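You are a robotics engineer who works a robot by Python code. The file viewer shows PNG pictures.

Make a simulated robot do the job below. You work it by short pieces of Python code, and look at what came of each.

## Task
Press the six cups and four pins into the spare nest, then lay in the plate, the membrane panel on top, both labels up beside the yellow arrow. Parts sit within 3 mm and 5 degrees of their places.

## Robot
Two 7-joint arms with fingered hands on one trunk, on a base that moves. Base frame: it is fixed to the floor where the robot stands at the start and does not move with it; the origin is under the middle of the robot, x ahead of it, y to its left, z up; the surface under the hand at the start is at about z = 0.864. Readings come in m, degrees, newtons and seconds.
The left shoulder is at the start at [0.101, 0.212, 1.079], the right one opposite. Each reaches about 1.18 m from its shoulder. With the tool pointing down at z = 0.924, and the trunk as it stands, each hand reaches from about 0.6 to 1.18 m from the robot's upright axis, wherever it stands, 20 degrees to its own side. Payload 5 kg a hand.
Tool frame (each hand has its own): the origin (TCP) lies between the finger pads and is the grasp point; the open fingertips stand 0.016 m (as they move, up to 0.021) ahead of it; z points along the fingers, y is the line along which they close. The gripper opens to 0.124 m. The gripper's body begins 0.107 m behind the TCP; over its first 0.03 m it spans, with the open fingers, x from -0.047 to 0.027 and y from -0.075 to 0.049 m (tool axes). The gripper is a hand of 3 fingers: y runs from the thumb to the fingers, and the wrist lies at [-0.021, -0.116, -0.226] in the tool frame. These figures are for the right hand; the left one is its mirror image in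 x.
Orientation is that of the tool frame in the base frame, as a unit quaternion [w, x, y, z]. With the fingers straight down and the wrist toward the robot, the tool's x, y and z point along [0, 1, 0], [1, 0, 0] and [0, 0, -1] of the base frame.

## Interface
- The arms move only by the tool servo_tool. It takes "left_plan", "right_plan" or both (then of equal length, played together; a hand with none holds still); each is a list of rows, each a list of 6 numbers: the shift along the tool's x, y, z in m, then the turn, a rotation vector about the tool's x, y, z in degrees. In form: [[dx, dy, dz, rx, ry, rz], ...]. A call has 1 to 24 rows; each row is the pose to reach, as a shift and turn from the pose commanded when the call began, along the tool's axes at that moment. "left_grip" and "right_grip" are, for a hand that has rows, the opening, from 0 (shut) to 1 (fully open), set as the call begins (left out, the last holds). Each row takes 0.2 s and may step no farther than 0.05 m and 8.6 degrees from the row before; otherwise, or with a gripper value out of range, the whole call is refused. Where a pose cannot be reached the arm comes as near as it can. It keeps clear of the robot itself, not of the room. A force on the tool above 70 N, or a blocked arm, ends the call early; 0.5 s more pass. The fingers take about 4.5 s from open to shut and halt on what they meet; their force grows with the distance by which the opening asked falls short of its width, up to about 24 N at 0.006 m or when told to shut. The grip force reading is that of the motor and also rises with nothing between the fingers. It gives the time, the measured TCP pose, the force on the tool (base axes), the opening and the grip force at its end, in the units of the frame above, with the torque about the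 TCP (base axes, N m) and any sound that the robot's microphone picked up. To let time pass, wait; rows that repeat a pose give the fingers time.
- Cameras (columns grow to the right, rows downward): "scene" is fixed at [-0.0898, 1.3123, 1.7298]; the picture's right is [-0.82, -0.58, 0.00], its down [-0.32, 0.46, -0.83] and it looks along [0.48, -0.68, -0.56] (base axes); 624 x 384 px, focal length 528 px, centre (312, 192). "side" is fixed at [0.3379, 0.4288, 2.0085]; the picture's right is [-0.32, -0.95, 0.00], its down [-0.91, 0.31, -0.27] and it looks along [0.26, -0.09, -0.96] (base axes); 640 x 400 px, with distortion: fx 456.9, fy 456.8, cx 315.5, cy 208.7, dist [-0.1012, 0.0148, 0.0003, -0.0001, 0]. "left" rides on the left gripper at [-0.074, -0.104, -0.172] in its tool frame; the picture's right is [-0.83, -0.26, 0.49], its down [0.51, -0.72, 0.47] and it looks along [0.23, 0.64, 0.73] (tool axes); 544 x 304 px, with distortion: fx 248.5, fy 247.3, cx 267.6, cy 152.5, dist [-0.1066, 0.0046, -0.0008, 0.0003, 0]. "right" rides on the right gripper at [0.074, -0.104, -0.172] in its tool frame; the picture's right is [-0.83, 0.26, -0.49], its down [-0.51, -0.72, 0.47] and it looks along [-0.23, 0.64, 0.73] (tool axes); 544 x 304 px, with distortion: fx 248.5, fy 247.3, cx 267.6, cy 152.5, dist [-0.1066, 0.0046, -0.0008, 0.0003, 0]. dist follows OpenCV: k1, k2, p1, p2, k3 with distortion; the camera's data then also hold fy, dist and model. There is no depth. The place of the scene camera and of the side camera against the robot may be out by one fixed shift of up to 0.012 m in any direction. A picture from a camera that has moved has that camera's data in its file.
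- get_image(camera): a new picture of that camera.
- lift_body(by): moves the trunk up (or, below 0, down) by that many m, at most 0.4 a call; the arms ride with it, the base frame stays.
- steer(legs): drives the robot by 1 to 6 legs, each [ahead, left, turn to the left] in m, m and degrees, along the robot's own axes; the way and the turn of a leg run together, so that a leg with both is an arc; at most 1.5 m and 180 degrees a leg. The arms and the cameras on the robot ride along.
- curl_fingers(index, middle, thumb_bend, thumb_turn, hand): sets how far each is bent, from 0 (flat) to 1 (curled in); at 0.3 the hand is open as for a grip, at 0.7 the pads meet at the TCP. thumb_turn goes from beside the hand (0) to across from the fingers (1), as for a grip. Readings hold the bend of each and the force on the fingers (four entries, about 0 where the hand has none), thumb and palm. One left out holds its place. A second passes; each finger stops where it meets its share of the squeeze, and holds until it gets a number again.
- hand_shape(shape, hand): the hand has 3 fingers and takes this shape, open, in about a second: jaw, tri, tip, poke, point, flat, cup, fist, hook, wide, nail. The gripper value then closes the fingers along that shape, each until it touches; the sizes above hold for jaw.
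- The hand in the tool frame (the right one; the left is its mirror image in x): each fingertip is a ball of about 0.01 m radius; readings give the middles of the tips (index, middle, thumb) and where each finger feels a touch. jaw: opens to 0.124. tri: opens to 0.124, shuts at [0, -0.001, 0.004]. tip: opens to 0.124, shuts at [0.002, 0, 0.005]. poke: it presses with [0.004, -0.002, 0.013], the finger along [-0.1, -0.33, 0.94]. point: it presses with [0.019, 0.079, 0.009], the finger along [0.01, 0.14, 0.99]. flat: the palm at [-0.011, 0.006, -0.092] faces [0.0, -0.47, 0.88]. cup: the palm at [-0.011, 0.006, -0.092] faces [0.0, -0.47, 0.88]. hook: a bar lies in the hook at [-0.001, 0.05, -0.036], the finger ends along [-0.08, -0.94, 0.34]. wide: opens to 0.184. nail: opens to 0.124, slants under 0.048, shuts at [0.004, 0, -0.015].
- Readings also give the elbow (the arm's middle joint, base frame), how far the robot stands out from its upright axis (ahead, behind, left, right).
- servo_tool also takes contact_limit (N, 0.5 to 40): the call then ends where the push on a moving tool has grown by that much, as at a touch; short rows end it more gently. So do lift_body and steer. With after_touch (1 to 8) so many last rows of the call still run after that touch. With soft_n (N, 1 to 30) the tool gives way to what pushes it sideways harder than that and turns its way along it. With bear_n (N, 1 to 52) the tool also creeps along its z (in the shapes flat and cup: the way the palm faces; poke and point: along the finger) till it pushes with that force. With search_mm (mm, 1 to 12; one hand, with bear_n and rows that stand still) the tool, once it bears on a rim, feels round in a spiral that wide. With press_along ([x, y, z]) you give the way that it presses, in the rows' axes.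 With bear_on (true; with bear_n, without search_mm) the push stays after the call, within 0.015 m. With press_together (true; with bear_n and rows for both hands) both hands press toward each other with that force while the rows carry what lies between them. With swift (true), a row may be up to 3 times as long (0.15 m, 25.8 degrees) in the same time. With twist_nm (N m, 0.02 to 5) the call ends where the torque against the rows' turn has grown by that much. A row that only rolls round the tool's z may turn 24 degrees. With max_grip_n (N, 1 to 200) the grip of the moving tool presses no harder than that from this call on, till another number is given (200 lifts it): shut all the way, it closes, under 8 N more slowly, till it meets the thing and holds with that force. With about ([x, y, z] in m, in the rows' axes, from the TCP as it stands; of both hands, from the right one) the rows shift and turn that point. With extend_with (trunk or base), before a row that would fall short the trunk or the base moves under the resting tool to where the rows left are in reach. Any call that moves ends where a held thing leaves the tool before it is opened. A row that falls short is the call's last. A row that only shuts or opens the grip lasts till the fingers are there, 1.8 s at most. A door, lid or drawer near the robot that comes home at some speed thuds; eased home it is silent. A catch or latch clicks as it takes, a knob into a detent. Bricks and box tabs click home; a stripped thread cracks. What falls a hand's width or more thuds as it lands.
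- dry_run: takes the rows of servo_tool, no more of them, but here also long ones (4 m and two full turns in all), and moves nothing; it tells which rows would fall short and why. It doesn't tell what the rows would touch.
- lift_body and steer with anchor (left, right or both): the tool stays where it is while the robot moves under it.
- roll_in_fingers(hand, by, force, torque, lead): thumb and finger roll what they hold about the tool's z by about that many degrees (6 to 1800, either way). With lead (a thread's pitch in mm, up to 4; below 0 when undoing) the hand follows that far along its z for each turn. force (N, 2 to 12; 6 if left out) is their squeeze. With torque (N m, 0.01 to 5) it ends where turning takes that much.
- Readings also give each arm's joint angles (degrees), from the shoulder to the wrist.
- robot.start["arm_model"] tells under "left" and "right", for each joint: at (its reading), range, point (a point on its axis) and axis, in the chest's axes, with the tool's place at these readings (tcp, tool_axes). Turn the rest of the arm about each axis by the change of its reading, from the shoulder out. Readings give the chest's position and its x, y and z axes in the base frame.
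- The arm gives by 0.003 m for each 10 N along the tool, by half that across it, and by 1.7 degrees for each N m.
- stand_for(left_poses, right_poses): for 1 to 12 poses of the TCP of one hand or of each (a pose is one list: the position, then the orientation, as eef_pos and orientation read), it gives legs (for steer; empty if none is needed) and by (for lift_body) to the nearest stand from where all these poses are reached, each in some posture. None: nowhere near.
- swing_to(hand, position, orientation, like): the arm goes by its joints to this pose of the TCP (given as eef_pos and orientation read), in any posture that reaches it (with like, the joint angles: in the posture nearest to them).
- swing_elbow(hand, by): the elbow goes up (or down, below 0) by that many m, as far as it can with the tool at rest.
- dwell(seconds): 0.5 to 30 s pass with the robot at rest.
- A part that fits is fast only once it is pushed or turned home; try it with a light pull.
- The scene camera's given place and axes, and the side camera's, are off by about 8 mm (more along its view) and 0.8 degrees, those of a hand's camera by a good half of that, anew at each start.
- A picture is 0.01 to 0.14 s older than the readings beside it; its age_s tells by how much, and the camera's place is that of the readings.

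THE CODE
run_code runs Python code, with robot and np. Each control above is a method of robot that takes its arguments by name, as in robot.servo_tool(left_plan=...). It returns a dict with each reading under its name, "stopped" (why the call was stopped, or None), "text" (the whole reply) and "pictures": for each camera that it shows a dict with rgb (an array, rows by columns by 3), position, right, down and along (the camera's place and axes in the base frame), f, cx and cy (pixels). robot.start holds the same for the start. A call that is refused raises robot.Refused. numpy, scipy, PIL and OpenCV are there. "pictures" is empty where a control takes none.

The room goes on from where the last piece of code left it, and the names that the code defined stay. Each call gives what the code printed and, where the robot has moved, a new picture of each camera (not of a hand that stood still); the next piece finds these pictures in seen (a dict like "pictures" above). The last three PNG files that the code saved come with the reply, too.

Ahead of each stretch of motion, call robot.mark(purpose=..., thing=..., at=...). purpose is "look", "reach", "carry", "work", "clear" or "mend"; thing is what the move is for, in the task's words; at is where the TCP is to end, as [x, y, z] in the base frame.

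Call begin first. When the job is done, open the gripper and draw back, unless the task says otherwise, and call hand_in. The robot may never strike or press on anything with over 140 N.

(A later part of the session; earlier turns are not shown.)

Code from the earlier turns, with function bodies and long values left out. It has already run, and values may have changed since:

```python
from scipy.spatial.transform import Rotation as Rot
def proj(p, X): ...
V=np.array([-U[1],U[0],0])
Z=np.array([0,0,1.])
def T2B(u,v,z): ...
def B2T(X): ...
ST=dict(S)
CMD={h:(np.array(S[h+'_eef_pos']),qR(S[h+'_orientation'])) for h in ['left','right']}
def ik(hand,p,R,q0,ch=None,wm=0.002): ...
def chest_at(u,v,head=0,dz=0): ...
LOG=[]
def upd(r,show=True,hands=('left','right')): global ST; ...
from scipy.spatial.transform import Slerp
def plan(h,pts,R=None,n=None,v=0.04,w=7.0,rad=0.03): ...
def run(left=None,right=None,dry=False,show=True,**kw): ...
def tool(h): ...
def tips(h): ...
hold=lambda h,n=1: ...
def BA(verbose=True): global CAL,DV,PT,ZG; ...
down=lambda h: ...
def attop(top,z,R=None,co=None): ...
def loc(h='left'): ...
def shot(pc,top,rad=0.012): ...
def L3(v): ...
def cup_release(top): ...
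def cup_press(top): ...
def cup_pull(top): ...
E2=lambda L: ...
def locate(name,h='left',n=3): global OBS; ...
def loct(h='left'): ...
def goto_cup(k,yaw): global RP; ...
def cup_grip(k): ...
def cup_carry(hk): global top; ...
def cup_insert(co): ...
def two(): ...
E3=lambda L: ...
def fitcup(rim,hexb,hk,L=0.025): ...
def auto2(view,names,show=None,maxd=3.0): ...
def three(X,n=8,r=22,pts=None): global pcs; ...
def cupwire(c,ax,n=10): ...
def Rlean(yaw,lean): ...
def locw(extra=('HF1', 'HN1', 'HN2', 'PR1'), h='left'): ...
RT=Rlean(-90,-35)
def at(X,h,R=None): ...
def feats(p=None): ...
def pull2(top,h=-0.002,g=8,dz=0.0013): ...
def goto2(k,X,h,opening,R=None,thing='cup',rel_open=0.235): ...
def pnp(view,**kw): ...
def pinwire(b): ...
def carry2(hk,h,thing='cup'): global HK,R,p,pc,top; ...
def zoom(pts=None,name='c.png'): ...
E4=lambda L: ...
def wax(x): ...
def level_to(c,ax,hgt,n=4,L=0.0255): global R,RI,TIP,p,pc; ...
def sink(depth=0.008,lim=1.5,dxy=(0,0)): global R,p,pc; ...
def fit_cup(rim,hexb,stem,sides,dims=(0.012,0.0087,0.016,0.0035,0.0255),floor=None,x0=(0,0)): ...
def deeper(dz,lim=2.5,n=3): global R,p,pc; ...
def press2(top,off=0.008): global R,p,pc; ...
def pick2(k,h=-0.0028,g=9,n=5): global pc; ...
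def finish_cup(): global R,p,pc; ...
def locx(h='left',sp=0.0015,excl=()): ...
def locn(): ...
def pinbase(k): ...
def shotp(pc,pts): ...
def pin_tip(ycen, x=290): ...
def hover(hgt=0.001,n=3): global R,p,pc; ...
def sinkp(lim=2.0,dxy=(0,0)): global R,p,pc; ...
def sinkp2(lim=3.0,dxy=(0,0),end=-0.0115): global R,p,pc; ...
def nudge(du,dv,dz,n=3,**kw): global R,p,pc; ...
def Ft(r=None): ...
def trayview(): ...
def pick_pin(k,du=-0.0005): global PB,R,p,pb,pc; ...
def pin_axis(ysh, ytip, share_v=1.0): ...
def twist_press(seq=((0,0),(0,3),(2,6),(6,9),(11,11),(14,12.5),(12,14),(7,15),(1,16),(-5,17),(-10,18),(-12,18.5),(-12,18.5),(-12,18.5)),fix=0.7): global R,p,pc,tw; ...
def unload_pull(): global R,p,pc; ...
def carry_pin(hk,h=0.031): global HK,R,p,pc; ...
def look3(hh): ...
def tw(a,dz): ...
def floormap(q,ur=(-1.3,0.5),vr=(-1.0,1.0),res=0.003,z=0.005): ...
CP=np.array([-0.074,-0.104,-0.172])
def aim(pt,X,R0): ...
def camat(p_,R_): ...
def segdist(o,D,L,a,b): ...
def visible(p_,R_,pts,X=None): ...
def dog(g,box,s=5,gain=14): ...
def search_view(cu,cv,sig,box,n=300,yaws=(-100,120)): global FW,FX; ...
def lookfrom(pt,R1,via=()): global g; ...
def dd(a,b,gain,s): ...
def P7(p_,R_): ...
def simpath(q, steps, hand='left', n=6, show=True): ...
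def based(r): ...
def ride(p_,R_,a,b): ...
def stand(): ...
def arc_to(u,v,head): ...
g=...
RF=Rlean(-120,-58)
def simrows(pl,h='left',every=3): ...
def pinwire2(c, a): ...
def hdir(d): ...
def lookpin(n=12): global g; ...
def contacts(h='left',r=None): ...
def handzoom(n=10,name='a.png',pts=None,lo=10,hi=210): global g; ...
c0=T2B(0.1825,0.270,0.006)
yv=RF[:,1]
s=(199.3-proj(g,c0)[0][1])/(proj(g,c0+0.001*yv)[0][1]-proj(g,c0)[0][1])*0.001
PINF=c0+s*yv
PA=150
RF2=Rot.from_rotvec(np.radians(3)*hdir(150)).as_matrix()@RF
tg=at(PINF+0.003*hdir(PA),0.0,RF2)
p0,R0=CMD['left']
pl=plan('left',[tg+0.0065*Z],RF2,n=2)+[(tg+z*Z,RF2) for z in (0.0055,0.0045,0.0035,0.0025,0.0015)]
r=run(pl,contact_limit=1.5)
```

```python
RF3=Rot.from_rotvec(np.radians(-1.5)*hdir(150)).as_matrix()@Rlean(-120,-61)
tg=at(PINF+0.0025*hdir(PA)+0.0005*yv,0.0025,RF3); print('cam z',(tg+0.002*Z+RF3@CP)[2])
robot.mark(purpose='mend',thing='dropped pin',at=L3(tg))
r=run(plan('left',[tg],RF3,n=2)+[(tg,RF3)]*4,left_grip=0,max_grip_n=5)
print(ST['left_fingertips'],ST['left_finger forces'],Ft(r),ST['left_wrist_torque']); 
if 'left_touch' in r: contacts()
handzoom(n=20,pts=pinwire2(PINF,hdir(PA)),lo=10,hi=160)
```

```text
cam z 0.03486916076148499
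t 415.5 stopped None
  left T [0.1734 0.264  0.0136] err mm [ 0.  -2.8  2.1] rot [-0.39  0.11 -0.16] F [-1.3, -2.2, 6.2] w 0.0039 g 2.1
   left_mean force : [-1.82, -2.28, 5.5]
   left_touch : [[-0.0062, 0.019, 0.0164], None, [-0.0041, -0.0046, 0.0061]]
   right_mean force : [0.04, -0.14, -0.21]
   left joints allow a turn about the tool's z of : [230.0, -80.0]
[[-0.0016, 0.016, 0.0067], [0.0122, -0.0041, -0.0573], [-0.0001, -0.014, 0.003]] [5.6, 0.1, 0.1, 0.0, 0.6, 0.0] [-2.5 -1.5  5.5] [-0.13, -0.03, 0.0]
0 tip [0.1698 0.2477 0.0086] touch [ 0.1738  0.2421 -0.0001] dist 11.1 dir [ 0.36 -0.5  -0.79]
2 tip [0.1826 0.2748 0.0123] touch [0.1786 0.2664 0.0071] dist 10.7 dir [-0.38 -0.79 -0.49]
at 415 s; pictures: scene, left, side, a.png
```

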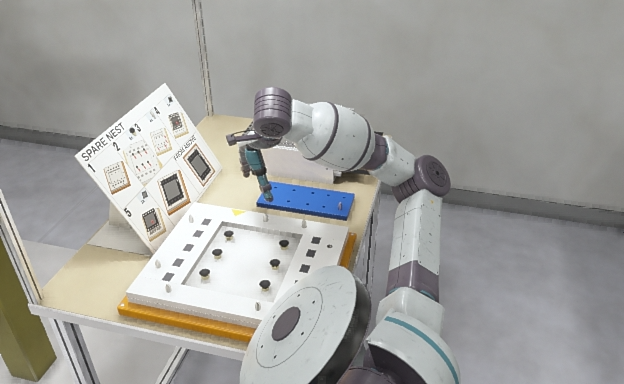

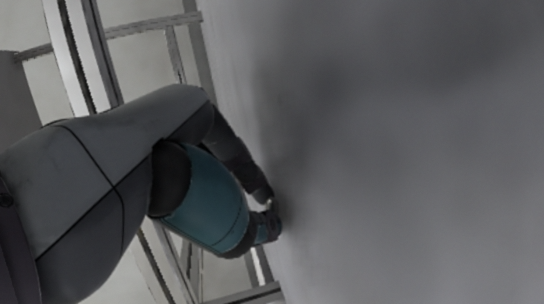

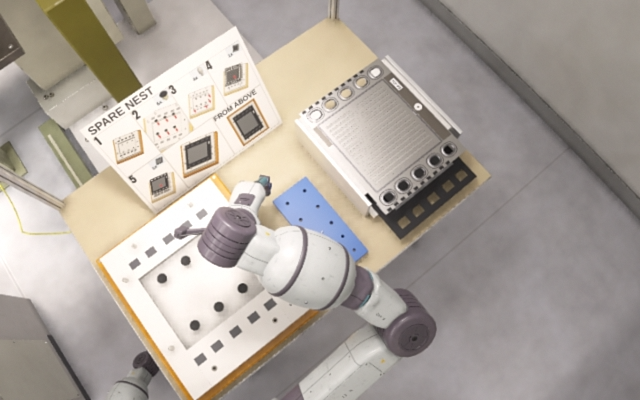

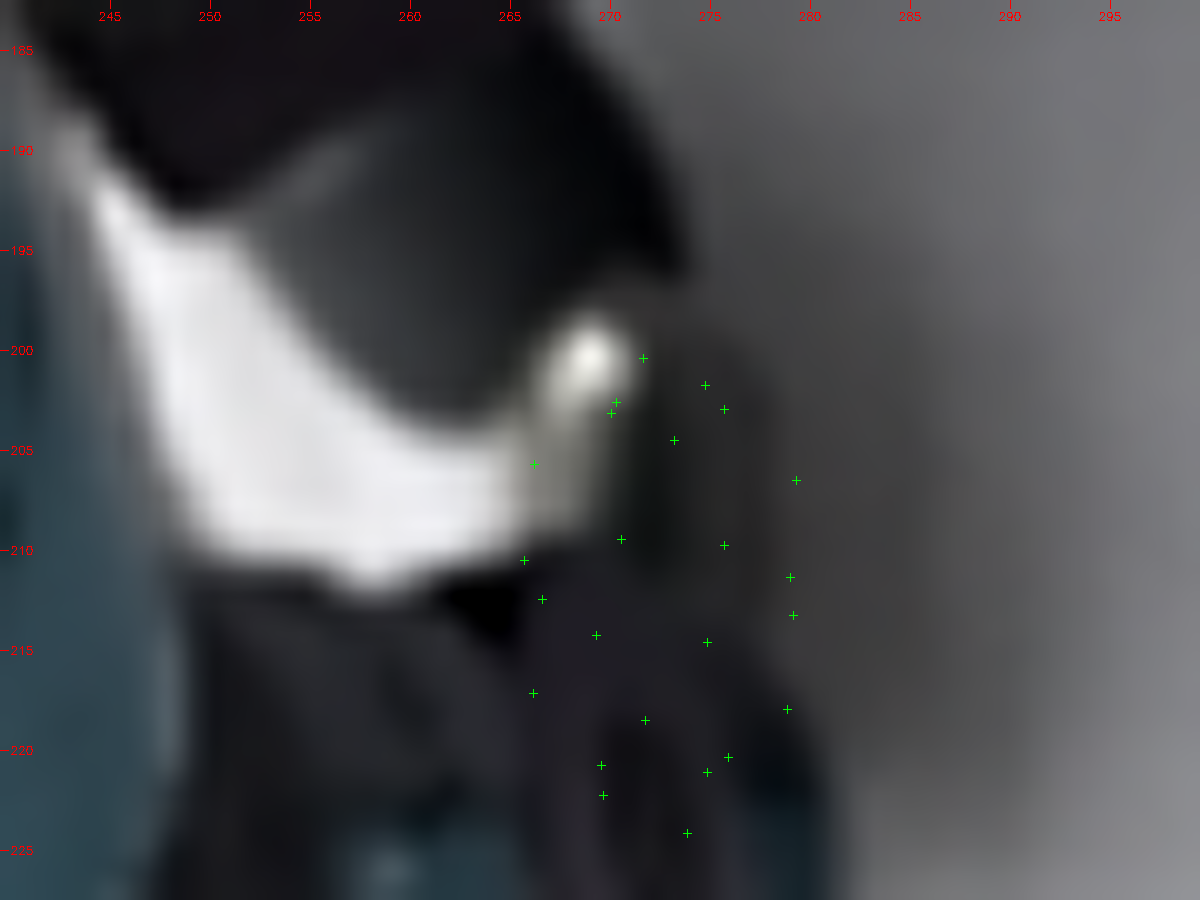

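```python
p0,R0=CMD['left']
r=run([(p0+z*Z,R0) for z in (0.001,0.0015,0.0018,0.0018)],left_grip=0,max_grip_n=7)
print(ST['left_fingertips'],ST['left_finger forces'],Ft(r),ST['left_wrist_torque']); 
if 'left_touch' in r: contacts()
handzoom(n=20,pts=pinwire2(PINF,hdir(PA)),lo=10,hi=160)
```

```text
t 416.8 stopped None
  left T [0.1742 0.2665 0.0144] err mm [-0.1 -0.2  1.1] rot [-0.19  0.09 -0.04] F [0.3, -1.6, 3.6] w 0.0056 g 7.1
   left_touch : [[-0.0047, 0.0084, 0.0084], None, [-0.004, -0.0061, 0.0042]]
   left joints allow a turn about the tool's z of : [230.0, -80.0]
[[-0.0032, 0.0134, 0.0059], [0.0126, -0.0043, -0.0706], [-0.0002, -0.0127, 0.0031]] [8.3, 0.1, 0.0, 0.1, 5.4, 0.0] [-0.3 -1.6  3.6] [-0.05, -0.02, 0.02]
0 tip [0.1707 0.2532 0.0084] touch [0.1744 0.2568 0.006 ] dist 5.8 dir [ 0.66  0.63 -0.42]
2 tip [0.1828 0.2762 0.013 ] touch [0.1788 0.271  0.009 ] dist 7.7 dir [-0.52 -0.67 -0.52]
at 417 s; pictures: scene, side, a.png
```

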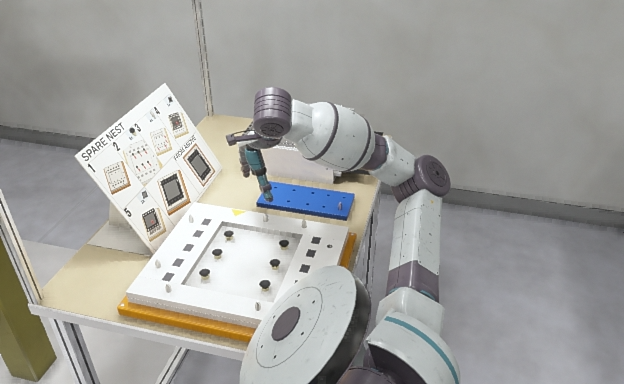

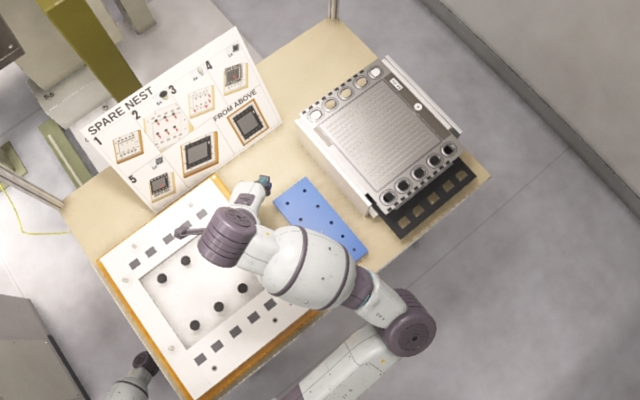

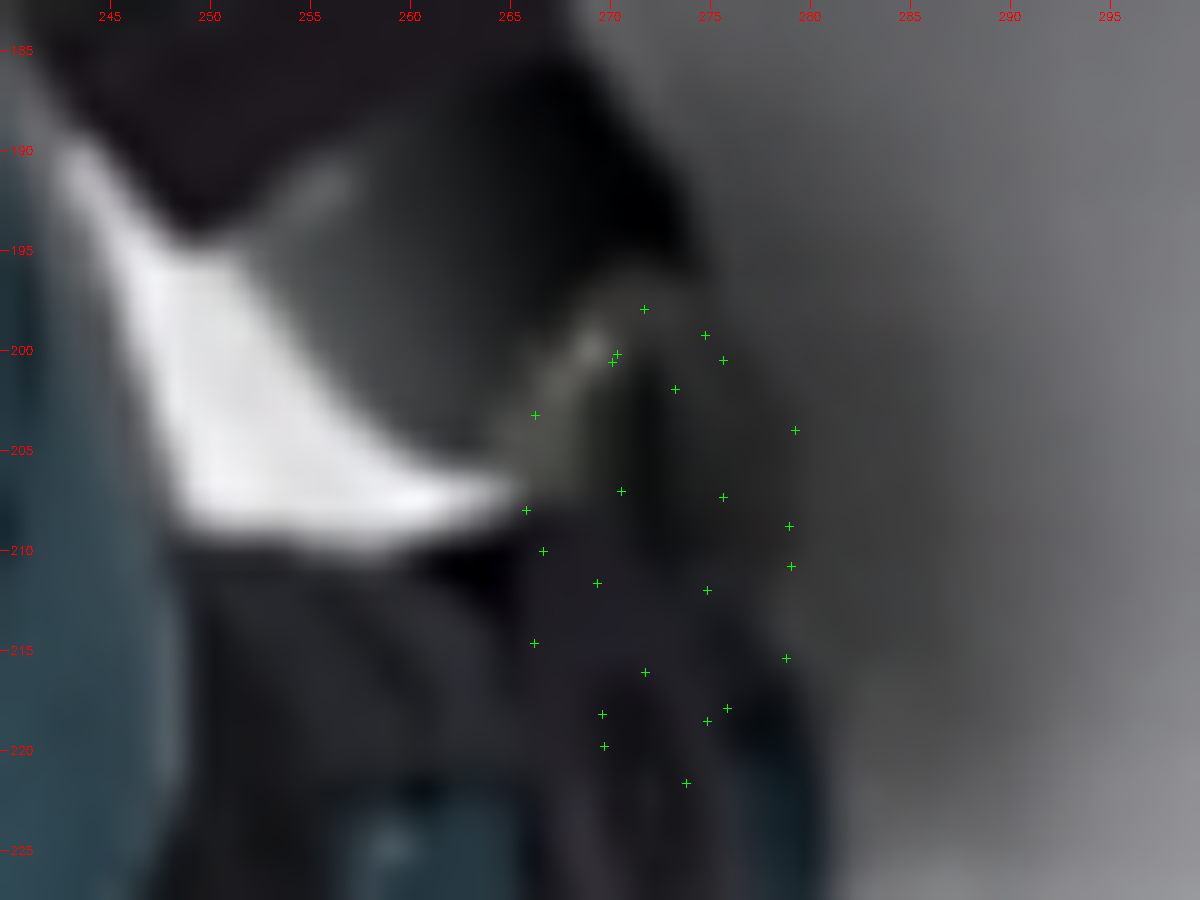

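```python
p0,R0=CMD['left']
robot.mark(purpose='mend',thing='dropped pin',at=L3(p0+0.007*Z))
r=run([(p0+z*Z,R0) for z in (0.002,0.004,0.006,0.007)])
print(ST['left_fingertips'],ST['left_finger forces'],Ft(r),ST['left_wrist_torque']); 
if 'left_touch' in r: contacts()
handzoom(n=20,pts=pinwire2(PINF,hdir(PA)),lo=10,hi=160)
```

```text
t 418.1 stopped None
  left T [0.1756 0.2678 0.0217] err mm [0.8 1.6 1.4] rot [0.16 0.06 0.03] F [0.4, -0.5, 0.5] w 0.0043 g 3.7
   left_touch : [[-0.0043, 0.0051, 0.0071], None, [-0.0043, -0.0071, 0.0046]]
   left joints allow a turn about the tool's z of : [230.0, -80.0]
[[-0.0032, 0.0124, 0.0059], [0.0133, -0.0035, -0.0665], [0.0006, -0.0145, 0.0033]] [3.3, 0.0, 0.0, 0.0, 3.1, 0.1] [ 0.2 -0.6  0.5] [0.01, 0.03, 0.01]
0 tip [0.1727 0.2554 0.0157] touch [0.1768 0.2615 0.0143] dist 7.5 dir [ 0.55  0.82 -0.18]
2 tip [0.1856 0.2788 0.021 ] touch [0.1809 0.2732 0.0159] dist 9.0 dir [-0.52 -0.63 -0.57]
at 418 s; pictures: scene, left, side, a.png
```

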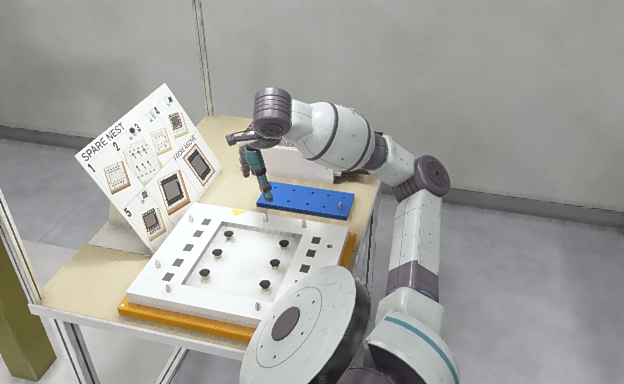

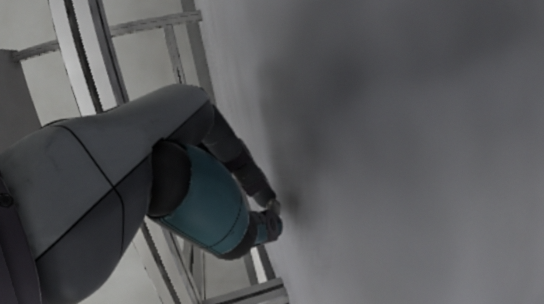

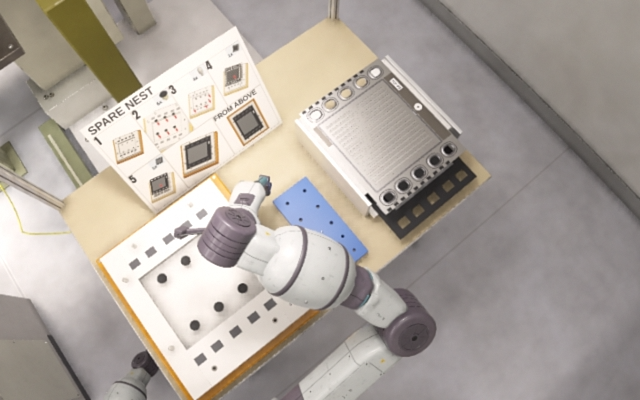

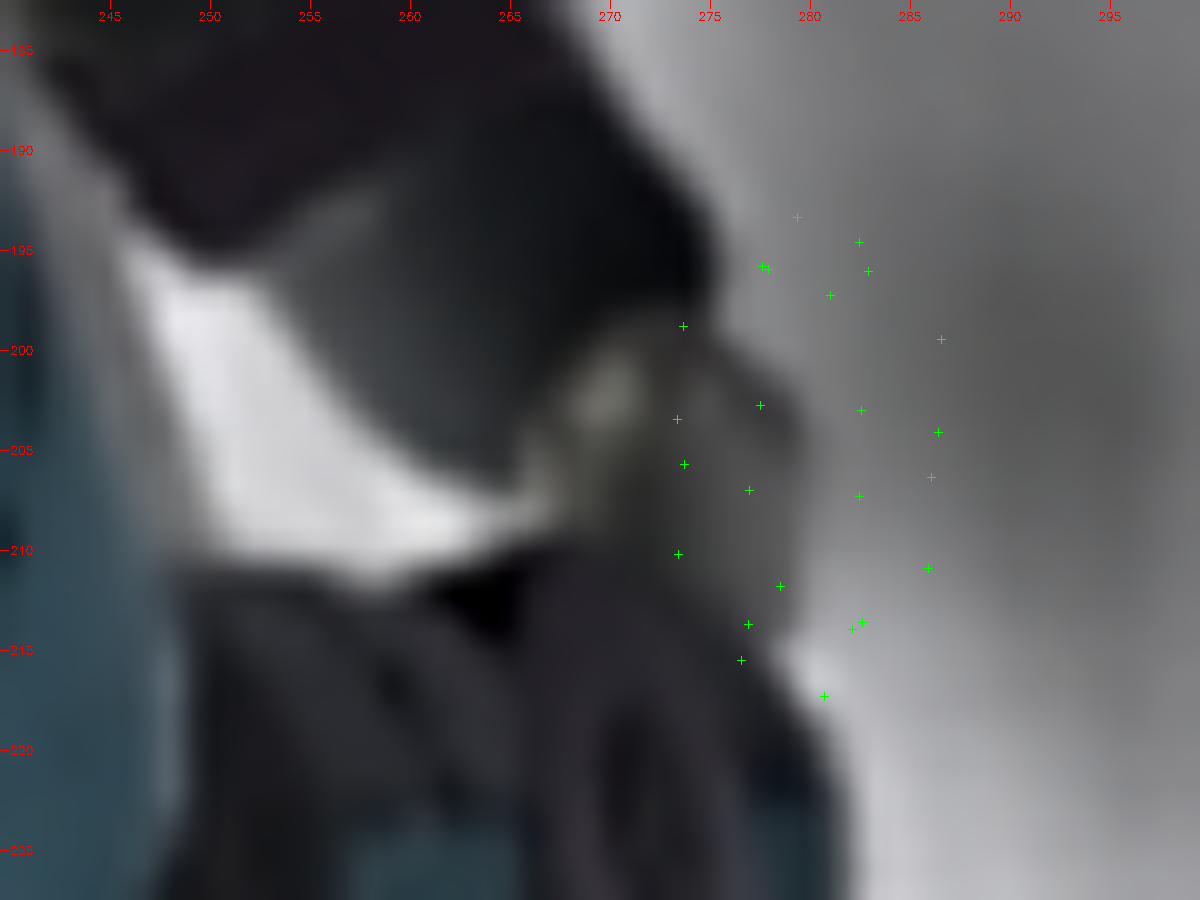

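```python
g0=g
r=run(hold('left',5),left_grip=0,max_grip_n=9)
print(ST['left_fingertips'],ST['left_finger forces'],Ft(r),ST['left_wrist_torque']); 
if 'left_touch' in r: contacts()
handzoom(n=20,lo=10,hi=160)
```

```text
t 419.1 stopped None
  left T [0.1756 0.268  0.0215] err mm [0.7 1.7 1.2] rot [0.16 0.06 0.03] F [-0.1, 0.4, -0.2] w 0.0028 g 3.9
   left_mean force : [0.3, -0.05, -0.45]
   left_touch : [[-0.0046, 0.0052, 0.0067], None, [-0.0042, -0.0061, 0.0054]]
   right_mean force : [0.28, -0.08, -0.03]
   left joints allow a turn about the tool's z of : [230.0, -80.0]
[[-0.0032, 0.0124, 0.0059], [0.0133, -0.0035, -0.0665], [0.0001, -0.0136, 0.004]] [4.0, 0.0, 0.1, 0.0, 4.1, 0.0] [ 0.3 -0.2 -0.4] [0.01, -0.02, 0.01]
0 tip [0.1726 0.2556 0.0155] touch [0.1762 0.2618 0.0141] dist 7.4 dir [ 0.49  0.85 -0.19]
2 tip [0.1855 0.278  0.02  ] touch [0.181  0.2721 0.0154] dist 8.8 dir [-0.51 -0.68 -0.53]
at 419 s; pictures: scene, side, a.png
```

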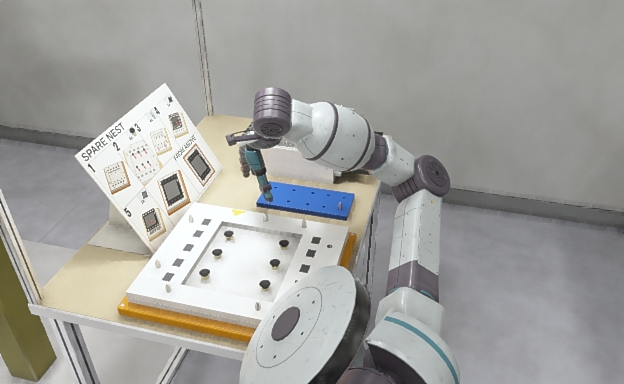

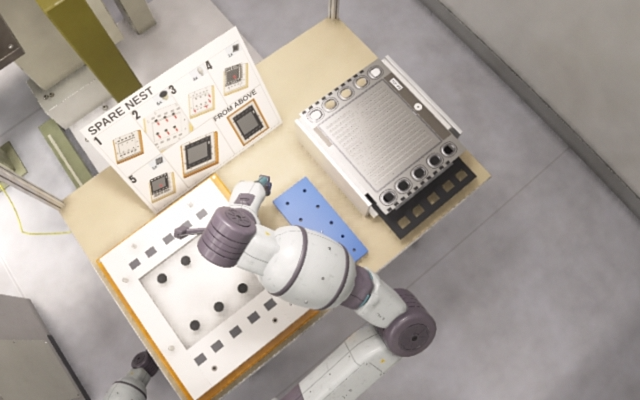

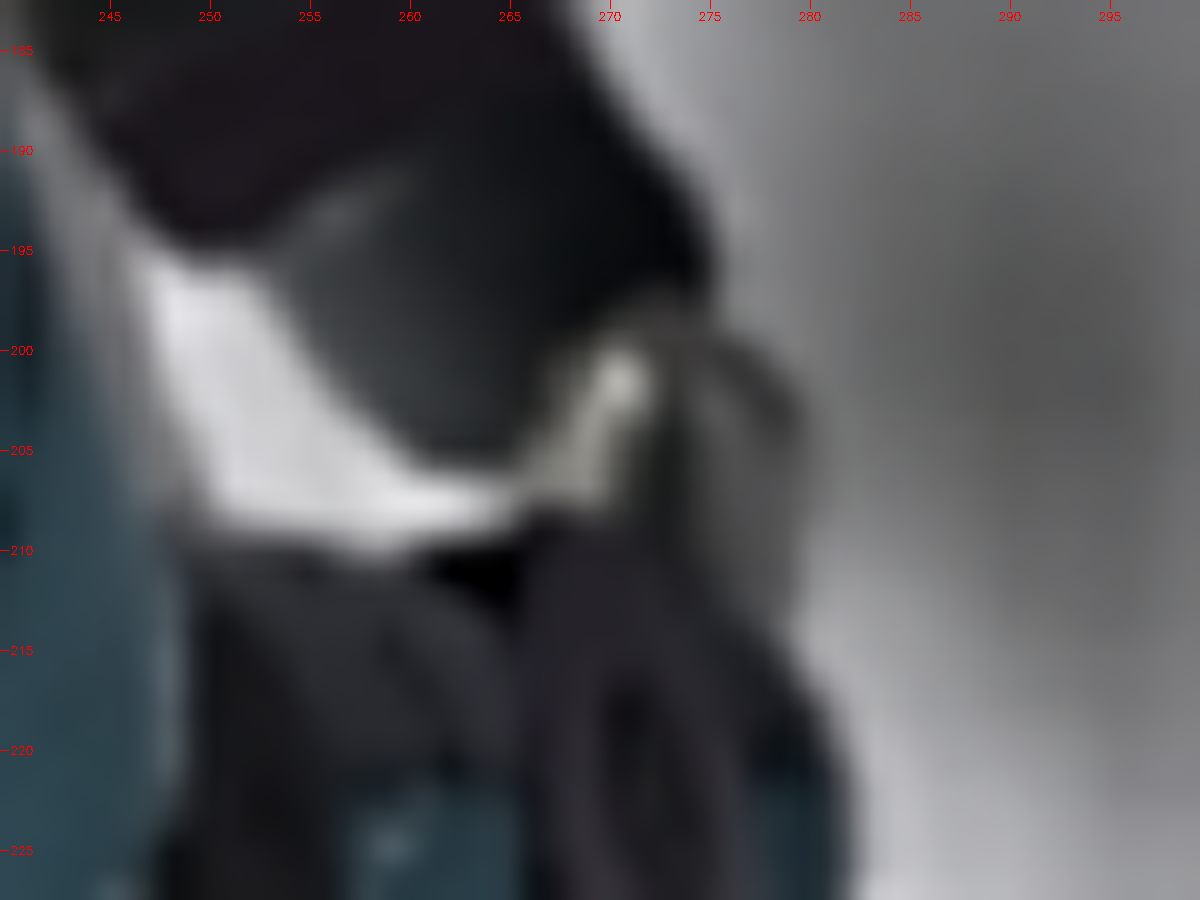

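```python
r=upd(robot.dwell(seconds=4),True,['left'])
print(ST['left_fingertips'],ST['left_finger forces'],ST['left_bend']); 
if 'left_touch' in r: contacts()
handzoom(n=20,lo=10,hi=160)
```

```text
t 423.1 stopped None
  left T [0.1756 0.268  0.0215] err mm [0.7 1.7 1.2] rot [0.16 0.06 0.03] F [0.1, 0.2, 0.0] w 0.0028 g 4.4
   left_mean force : [-0.17, -0.03, -0.2]
   left_touch : [[-0.0048, 0.0045, 0.0073], None, [-0.0038, -0.0062, 0.0046]]
   right_mean force : [0.01, 0.01, 0.01]
[[-0.0032, 0.0124, 0.0059], [0.0133, -0.0035, -0.0665], [0.0001, -0.0136, 0.004]] [4.0, 0.1, 0.1, 0.0, 4.0, 0.1] [0.66, 0.98, 0.68, 1.0]
0 tip [0.1726 0.2556 0.0155] touch [0.177  0.2622 0.0136] dist 8.2 dir [ 0.53  0.82 -0.23]
2 tip [0.1855 0.278  0.02  ] touch [0.1806 0.2724 0.0161] dist 8.4 dir [-0.58 -0.67 -0.47]
at 423 s; pictures: scene, side, a.png
```

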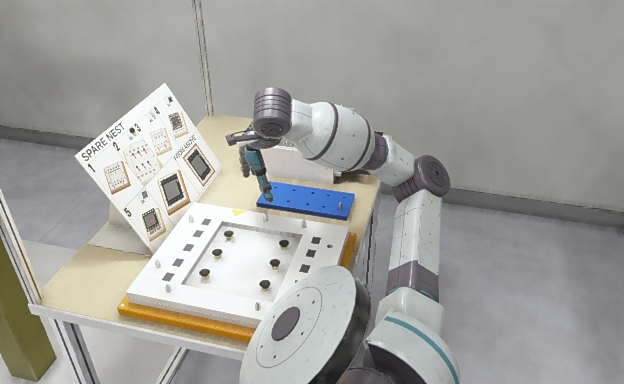

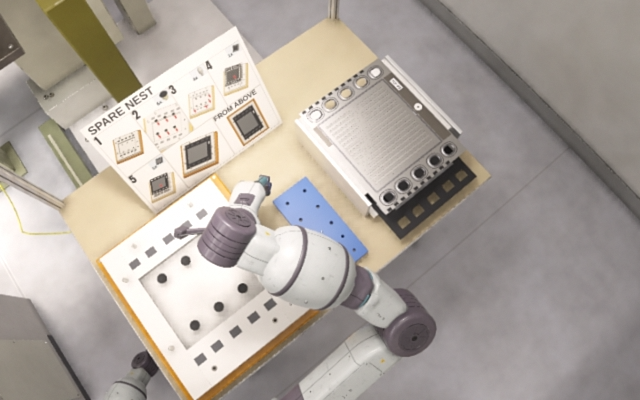

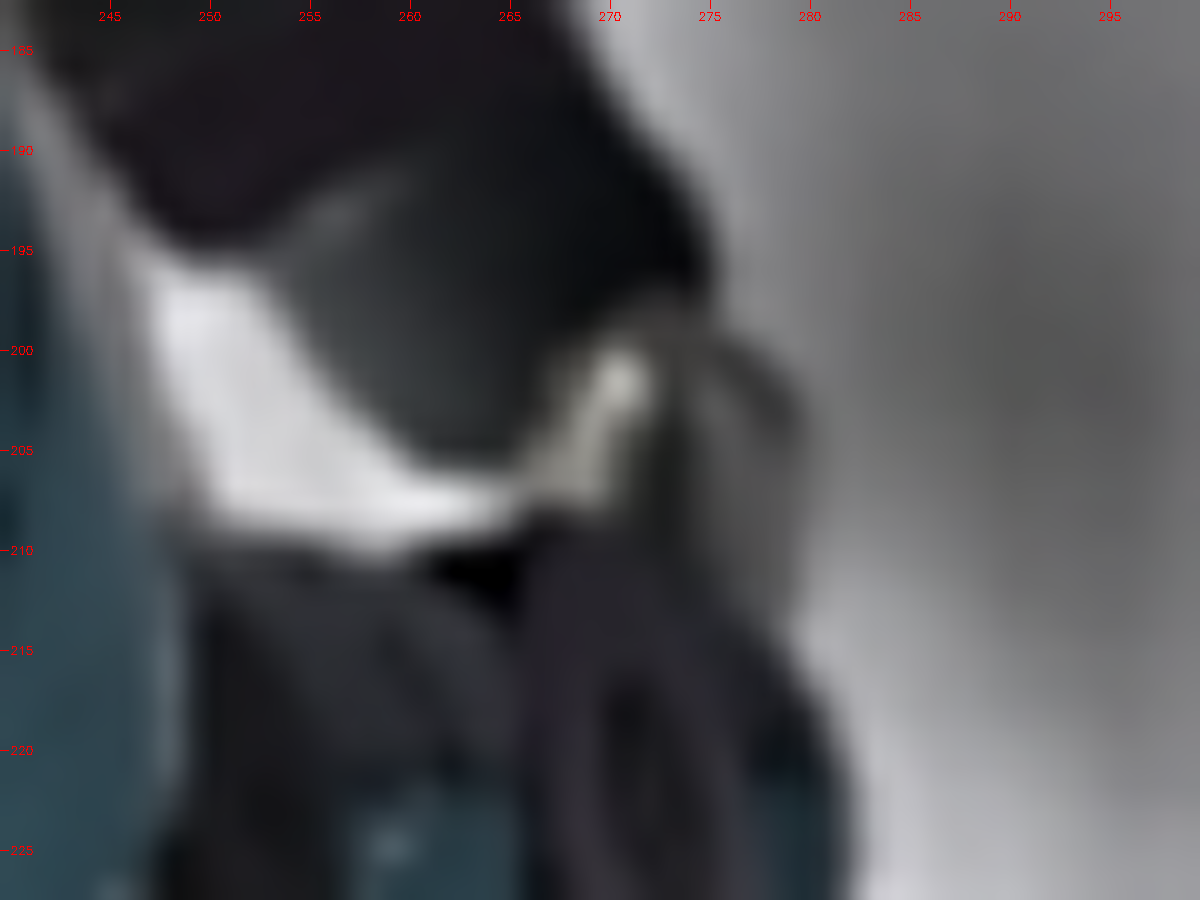

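```python
AXT=tool('left')[1].T@hdir(150); CT=np.array([-0.006,-0.0008,0.007])-0.001*AXT; print(AXT,CT)
print(ST['chest position'],ST['chest axes'],ST['left_joint angles'],B2T(ST['left_elbow']))
print([ (l['time_s'],l['left_joint angles']) for l in LOG if 'left_joint angles' in l and 'snap' in str(l.get('heard'))])
print([j['range'] for j in robot.start['arm_model']['left']['joints']] if 'joints' in robot.start['arm_model']['left'] else robot.start['arm_model']['left'])
```

```text
[-0.4861 -0.0005 -0.8739] [-0.0055 -0.0008  0.0079]
[0.1173, 0.8785, 0.8759] [[0.684, -0.005, -0.7295], [0.0072, 1.0, 0.0], [0.7295, -0.0053, 0.684]] [45.6, 27.4, -43.6, 74.8, -35.7, 16.5, -21.9] [-0.1409  0.7372  0.428 ]
[(51.3, [-44.8, 131.9, 82.9, 53.1, 126.5, -72.2, -60.0]), (71.1, [-45.5, 135.5, 83.7, 45.3, 129.8, -80.4, -71.5]), (111.4, [-44.8, 135.1, 82.2, 46.6, 130.3, -79.1, -71.6]), (137.8, [-42.3, 128.2, 80.1, 63.8, 129.0, -73.2, -63.3]), (195.4, [-37.0, 109.3, 76.6, 102.9, 118.1, -45.5, -79.6]), (229.7, [-22.3, 87.1, 66.9, 109.9, 122.5, -58.2, -91.9]), (260.3, [-15.5, 89.7, 59.4, 116.8, 117.8, -52.7, -82.8]), (285.8, [-12.3, 94.7, 54.3, 122.3, 113.2, -45.4, -72.9]), (324.3, [-20.8, 110.1, 57.9, 113.3, 127.6, -41.2, -88.2]), (342.7, [-2.6, 101.7, 43.1, 128.6, 115.2, -41.7, -76.9])]
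{'at': [39.7, 86.65, 48.58, 117.53, 94.38, -104.31, 25.85], 'range': [[-66.0, 170.0], [-23.0, 147.0], [-147.0, 147.0], [2.0, 144.0], [-164.0, 164.0], [-115.0, 115.0], [-172.0, 172.0]], 'point': [[0.02, 0.1279, 0.0], [0.02, 0.2117, 0.0], [0.0254, 0.355, -0.0065], [0.039, 0.6909, 0.0143], [0.0421, 0.6637, 0.1575], [0.0451, 0.5369, 0.4297], [0.0979, 0.5369, 0.4141]], 'axis': [[0.0, -1.0, 0.0], [0.7694, 0.0, 0.6388], [-0.0374, -0.9983, 0.045], [0.9988, -0.0387, -0.0292], [-0.0101, 0.4224, -0.9063], [-0.1235, -0.9, -0.4181], [-0.959, 0.0, 0.2833]], 'slides': [False, False, False, False, False, False, False], 'tcp': [0.2724, 0.5155, 0.3175], 'tool_axes': [[0.0, 1.0, -0.0001], [0.8034, 0.0001, 0.5954], [0.5954, -0.0001, -0.8034]]}
at 423 s; pictures: none, as the robot has not moved
```

```python
def simseg(q,a,b,ch=None,hand='left',n=8,show=True):
    sl=Slerp([0,1],Rot.from_matrix([a[1],b[1]])); em=0
    for s in np.linspace(0,1,n+1)[1:]:
        q,e,pts=ik(hand,a[0]*(1-s)+b[0]*s,sl(s).as_matrix(),q,ch); em=max(e,em)
    if show: print(np.round(B2T(b[0]),2),np.round(q),round(em,3),'elbow',np.round(B2T(pts[3]),2),'wrist',np.round(B2T(pts[5]),2))
    return q
s0=stand(); print(s0)
q=np.array(ST['left_joint angles']); A0=CMD['left']
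A1=(T2B(0.10,0.42,0.62),Rlean(-30,0)@Rot.from_euler('x',-30,degrees=True).as_matrix())
q=simseg(q,A0,A1)
ch1=chest_at(s0[0],s0[1],s0[2],0)
A2=(A1[0]+0.2*Z,A1[1]); q=simseg(q,A2,A2,ch1)
A3=(T2B(0.12,0.42,1.02),Rlean(-21,29)); q3=simseg(q,A2,A3,ch1)
for st in [(-0.80,-0.10,0),(-0.85,-0.15,0),(-0.80,-0.25,0),(-0.8,-0.1,-20)]:
    print(st); ch=chest_at(*st); B0=ride(*A3,(*s0[:3],0),(*st,0))
    B1=(PT['PN2']+0.03*Z,Rlean(0,29)); q=simseg(q3,B0,B1,ch)
    B2=(PT['PN2']+0.02*Z,RT); q=simseg(q,B1,B2,ch)
    B3=(PT['IL2']+0.02*Z,RT); q=simseg(q,B2,B3,ch)
    B4=(PT['PN1']+0.02*Z,RT); q=simseg(q,B3,B4,ch)
```

```text
(np.float64(-0.4535122075573283), np.float64(0.416931765429513), np.float64(-20.753266388290616), -0.21489999999999998)
[0.1  0.42 0.62] [-50.  85.  62. 144. -25. -26. 105.] 0.119 elbow [-0.07  1.01  0.85] wrist [0.07 0.62 0.68]
[0.1  0.42 0.82] [-45.  98.  50. 144. -11. -44.  98.] 0.088 elbow [-0.03  0.99  1.07] wrist [0.03 0.57 0.92]
[0.12 0.42 1.02] [ 25.  99.  31. 142.  89. -53.  72.] 0.083 elbow [-0.07  1.    1.16] wrist [0.06 0.58 1.21]
(-0.8, -0.1, 0)
[-0.18  0.09  0.94] [ -3. 108.  42. 134.  75. -40.  79.] 0.0 elbow [-0.57  0.56  1.2 ] wrist [-0.29  0.22  1.13]
[-0.18  0.09  0.93] [ -7. 110.  46. 134.  94. -32. -41.] 0.0 elbow [-0.55  0.55  1.2 ] wrist [-0.29  0.21  1.13]
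[-0.16 -0.29  0.92] [-50. 147.  90. 126.  55. -48.   4.] 0.047 elbow [-0.28  0.34  1.1 ] wrist [-0.27 -0.1   1.1 ]
[-0.18 -0.09  0.93] [-25. 131.  67. 135.  66. -37.   0.] 0.03 elbow [-0.39  0.45  1.23] wrist [-0.29  0.03  1.13]
(-0.85, -0.15, 0)
[-0.18  0.09  0.94] [ -4. 108.  41. 125.  85. -38.  65.] 0.0 elbow [-0.62  0.51  1.19] wrist [-0.29  0.22  1.13]
[-0.18  0.09  0.93] [-11. 108.  49. 125. 106. -34. -57.] 0.0 elbow [-0.61  0.51  1.18] wrist [-0.29  0.21  1.13]
[-0.16 -0.29  0.92] [-50. 147.  90. 120.  60. -49.  -3.] 0.016 elbow [-0.33  0.29  1.11] wrist [-0.27 -0.15  1.11]
[-0.18 -0.09  0.93] [-23. 127.  62. 129.  77. -32. -16.] 0.0 elbow [-0.47  0.42  1.22] wrist [-0.29  0.03  1.13]
(-0.8, -0.25, 0)
[-0.18  0.09  0.94] [ 27.  87.  18. 126.  91. -53.  46.] 0.0 elbow [-0.67  0.44  1.06] wrist [-0.29  0.22  1.13]
[-0.18  0.09  0.93] [ 50.  79.   1. 126. 103. -60. -66.] 0.0 elbow [-0.64  0.43  1.  ] wrist [-0.29  0.21  1.13]
[-0.16 -0.29  0.92] [111.  41. -68. 131.  60. -66. -13.] 0.0 elbow [-0.33  0.25  0.99] wrist [-0.27 -0.17  1.11]
[-0.18 -0.09  0.93] [ 99.  68. -51. 135.  82. -58. -37.] 0.0 elbow [-0.51  0.39  1.  ] wrist [-0.29  0.03  1.13]
(-0.8, -0.1, -20)
[-0.18  0.09  0.94] [100. 112. -61. 141.  81. -43.  70.] 0.0 elbow [-0.6   0.54  1.16] wrist [-0.29  0.22  1.13]
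[-0.18  0.09  0.93] [102. 110. -62. 141.  99. -38. -49.] 0.0 elbow [-0.58  0.54  1.15] wrist [-0.29  0.21  1.13]
[-0.16 -0.29  0.92] [114.  47. -70. 133.  52. -72.   4.] 0.0 elbow [-0.2   0.25  1.01] wrist [-0.27 -0.17  1.11]
[-0.18 -0.09  0.93] [ 88.  76. -39. 144.  69. -64. -14.] 0.002 elbow [-0.36  0.45  1.01] wrist [-0.28  0.03  1.13]
at 423 s; pictures: none, as the robot has not moved
```

```python
Px=lambda a: Rot.from_euler('x',-a,degrees=True).as_matrix()
q=np.array(ST['left_joint angles'])
A1=(T2B(0.22,0.38,0.25),Rlean(-90,-35))
q=simseg(q,A0,A1)
A2=(A1[0]+0.2*Z,A1[1]); q=simseg(q,A2,A2,ch1)
A25=(T2B(0.30,0.42,0.75),Rlean(-55,0)@Px(10)); q=simseg(q,A2,A25,ch1)
A3=(T2B(0.28,0.44,1.0),Rlean(-21,29)); q3=simseg(q,A25,A3,ch1)
for st in [(-0.85,-0.15,0),(-0.82,-0.22,0)]:
    print(st); ch=chest_at(*st); B0=ride(*A3,(*s0[:3],0),(*st,0)); print(B2T(B0[0]))
    B1=(PT['PN2']+0.03*Z,Rlean(0,29)); q=simseg(q3,B0,B1,ch)
    B2=(PT['PN2']+0.02*Z,RT); q=simseg(q,B1,B2,ch)
    B3=(PT['IL2']+0.02*Z,RT); q=simseg(q,B2,B3,ch)
    B4=(PT['PN1']+0.02*Z,RT); q=simseg(q,B3,B4,ch)
```

```text
[0.22 0.38 0.25] [ 44.  50. -37. 118.  19. -35. -27.] 0.0 elbow [-0.09  0.88  0.54] wrist [0.11 0.5  0.45]
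[0.22 0.38 0.45] [ 41.  46. -39. 110.  25. -34. -32.] 0.0 elbow [-0.11  0.87  0.74] wrist [0.11 0.5  0.65]
[0.3  0.42 0.75] [ 77.  70. -48. 119.  64. -46.  12.] 0.0 elbow [0.   0.94 0.95] wrist [0.23 0.56 0.95]
[0.28 0.44 1.  ] [100.  76. -46. 121.  86. -64.  54.] 0.0 elbow [0.   0.96 1.04] wrist [0.22 0.6  1.19]
(-0.85, -0.15, 0)
[-0.1723  0.1315  1.    ]
[-0.18  0.09  0.94] [ 97.  74. -50. 125.  78. -60.  60.] 0.0 elbow [-0.6   0.51  1.02] wrist [-0.29  0.22  1.13]
[-0.18  0.09  0.93] [ 93.  71. -44. 125.  92. -58. -52.] 0.0 elbow [-0.59  0.51  1.  ] wrist [-0.29  0.21  1.13]
[-0.16 -0.29  0.92] [113.  27. -71. 119.  57. -67. -12.] 0.0 elbow [-0.32  0.25  0.99] wrist [-0.27 -0.17  1.11]
[-0.18 -0.09  0.93] [107.  52. -60. 129.  72. -63. -27.] 0.0 elbow [-0.44  0.42  0.99] wrist [-0.29  0.03  1.13]
(-0.82, -0.22, 0)
[-0.1423  0.0615  1.    ]
[-0.18  0.09  0.94] [ 83.  84. -37. 125.  87. -55.  51.] 0.0 elbow [-0.65  0.47  1.05] wrist [-0.29  0.22  1.13]
[-0.18  0.09  0.93] [ 71.  78. -22. 126. 100. -58. -62.] 0.0 elbow [-0.63  0.46  1.01] wrist [-0.29  0.21  1.13]
[-0.16 -0.29  0.92] [112.  36. -69. 127.  59. -66. -13.] 0.0 elbow [-0.32  0.25  0.99] wrist [-0.27 -0.17  1.11]
[-0.18 -0.09  0.93] [102.  63. -54. 133.  79. -60. -34.] 0.0 elbow [-0.49  0.4   1.  ] wrist [-0.29  0.03  1.13]
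at 423 s; pictures: none, as the robot has not moved
```

```python
p0=CMD['left'][0]
pl=plan('left',[p0+0.03*Z+0.02*V,A1[0]],A1[1],v=0.035,w=6)
if 'short' not in run(pl,dry=True)['text']:
    robot.mark(purpose='mend',thing='dropped pin',at=L3(A2[0]))
    r=run(pl); print(ST['left_fingertips'],ST['left_finger forces'],ST['left_joint angles'],B2T(ST['left_elbow']))
    if not r['stopped'] and ST['left_finger forces'][0]>2:
        r=based(robot.lift_body(by=0.2)); print(ST['left_fingertips'],ST['left_finger forces'])
```

```text
every row is in reach
left fingertips at the last pose, as now bent (base frame): [[0.62, 1.069, 0.243], [0.588, 1.074, 0.312], [0.613, 1.094, 0.247]]
t 425.6 stopped None
  left T [0.2201 0.3792 0.2503] err mm [ 0.4 -0.7  0.3] rot [-0.21 -0.03  0.07] F [0.7, 0.1, -0.9] w 0.0047 g 4.0
   left_touch : [[-0.0049, 0.0042, 0.0072], None, [-0.0036, -0.007, 0.0051]]
   left joints allow a turn about the tool's z of : [230.0, -80.0]
[[-0.0032, 0.0124, 0.0059], [0.0128, -0.0042, -0.068], [0.0004, -0.0142, 0.0035]] [4.0, 0.0, 0.1, 0.0, 3.9, 0.0] [63.1, 59.4, -62.1, 117.9, 3.9, -31.7, 1.1] [-0.0019  0.895   0.6037]
t 428.6 None base [-0.4535  0.4169] -20.753266388290616 chest [-0.3722  0.3845  1.0874] [ 0.8  -0.01 -0.6 ] [-0.264, 0.3] None
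  left [0.2198 0.3813 0.4495] [51.4, 53.0, -53.9, 110.2, 16.8, -30.5, -15.0] elbow [-0.06  0.88  0.78] [0.8, 0.7, -0.6]
  right [ 0.032  -0.1872  1.1898] [148.5, 63.1, -71.4, 106.7, 77.4, -115.3, 63.5] elbow [-0.37 -0.28  1.18] [0.3, -0.1, -0.1]
[[-0.0032, 0.0124, 0.0059], [0.013, -0.0043, -0.0676], [0.0004, -0.0142, 0.0035]] [3.8, 0.1, 0.0, 0.0, 3.7, 0.0]
at 429 s; pictures: scene, right, left, side
```

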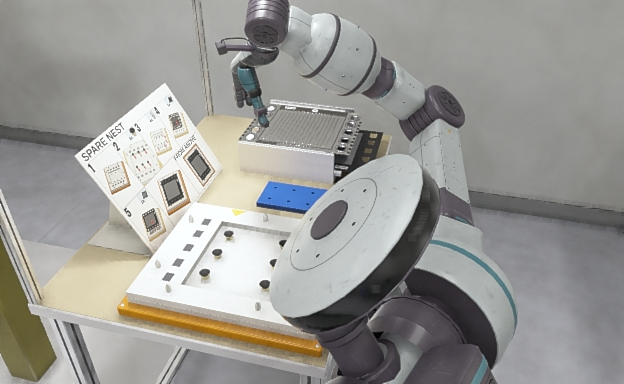

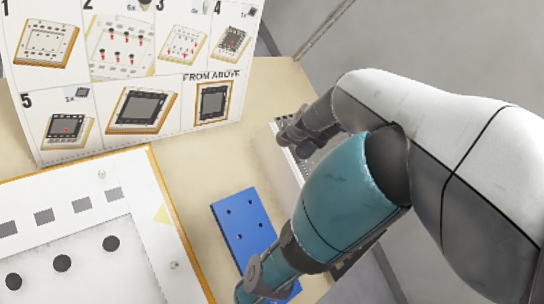

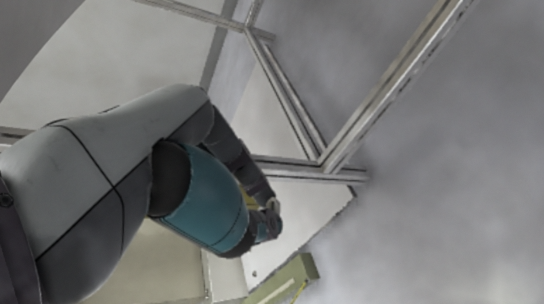

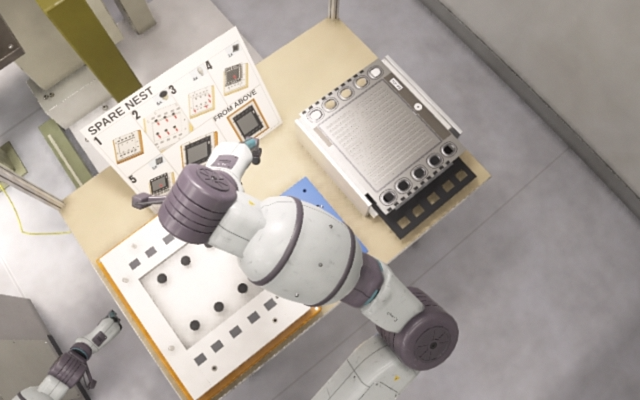

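```python
s0=stand(); s1=(-0.72,0.42,s0[2],0)
Bq=ride(*A3,(*s0[:3],0),s1)
robot.mark(purpose='mend',thing='dropped pin',at=L3(Bq[0]))
r=based(robot.steer(legs=[arc_to(*s1[:3])])); print(ST['left_finger forces'])
s1=(*stand()[:3],0)
B25=ride(*A25,(*s0[:3],0),s1); B3=ride(*A3,(*s0[:3],0),s1)
pl=plan('left',[B25[0],B3[0]],B3[1],v=0.04,w=6.5,rad=0.15)
print(len(pl)); simrows(pl,'left',4); run(pl,dry=True)
```

```text
t 430.9 None base [-0.7243  0.4168] -20.853266388290614 chest [-0.6444  0.3856  1.087 ] [ 0.8  -0.01 -0.6 ] [-0.264, 0.3] None
  left [-0.0501  0.3804  0.4508] [51.4, 53.0, -53.9, 110.3, 16.8, -30.5, -15.0] elbow [-0.33  0.88  0.78] [0.0, -0.6, 0.6]
  right [-0.2436 -0.1896  1.1904] [148.5, 63.1, -71.3, 106.6, 77.5, -115.2, 63.5] elbow [-0.64 -0.28  1.18] [0.1, 0.4, -0.1]
[3.9, 0.0, 0.1, 0.0, 3.7, 0.0]
19
[-0.03  0.39  0.52] [ 48.  53. -41. 115.  30. -38. -17.] 0.0 elbow [-0.34  0.89  0.78] wrist [-0.14  0.51  0.72] cam [-0.19  0.48  0.63]
[0.   0.41 0.66] [ 66.  66. -47. 121.  48. -43.   9.] 0.0 elbow [-0.28  0.93  0.89] wrist [-0.08  0.53  0.87] cam [-0.15  0.48  0.8 ]
[0.02 0.42 0.82] [ 84.  73. -49. 122.  68. -50.  28.] 0.0 elbow [-0.27  0.95  0.98] wrist [-0.05  0.57  1.02] cam [-0.11  0.48  0.98]
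[0.01 0.44 0.96] [ 97.  76. -47. 122.  83. -61.  47.] 0.0 elbow [-0.27  0.96  1.03] wrist [-0.05  0.59  1.15] cam [-0.09  0.49  1.14]
[0.01 0.44 1.  ] [101.  76. -46. 121.  87. -64.  54.] 0.0 elbow [-0.27  0.96  1.04] wrist [-0.05  0.6   1.19] cam [-0.08  0.49  1.19]
every row is in reach
left fingertips at the last pose, as now bent (base frame): [[0.409, 1.055, 0.996], [0.394, 1.105, 1.052], [0.383, 1.059, 0.997]]
at 431 s; pictures: scene, right, left, side
```

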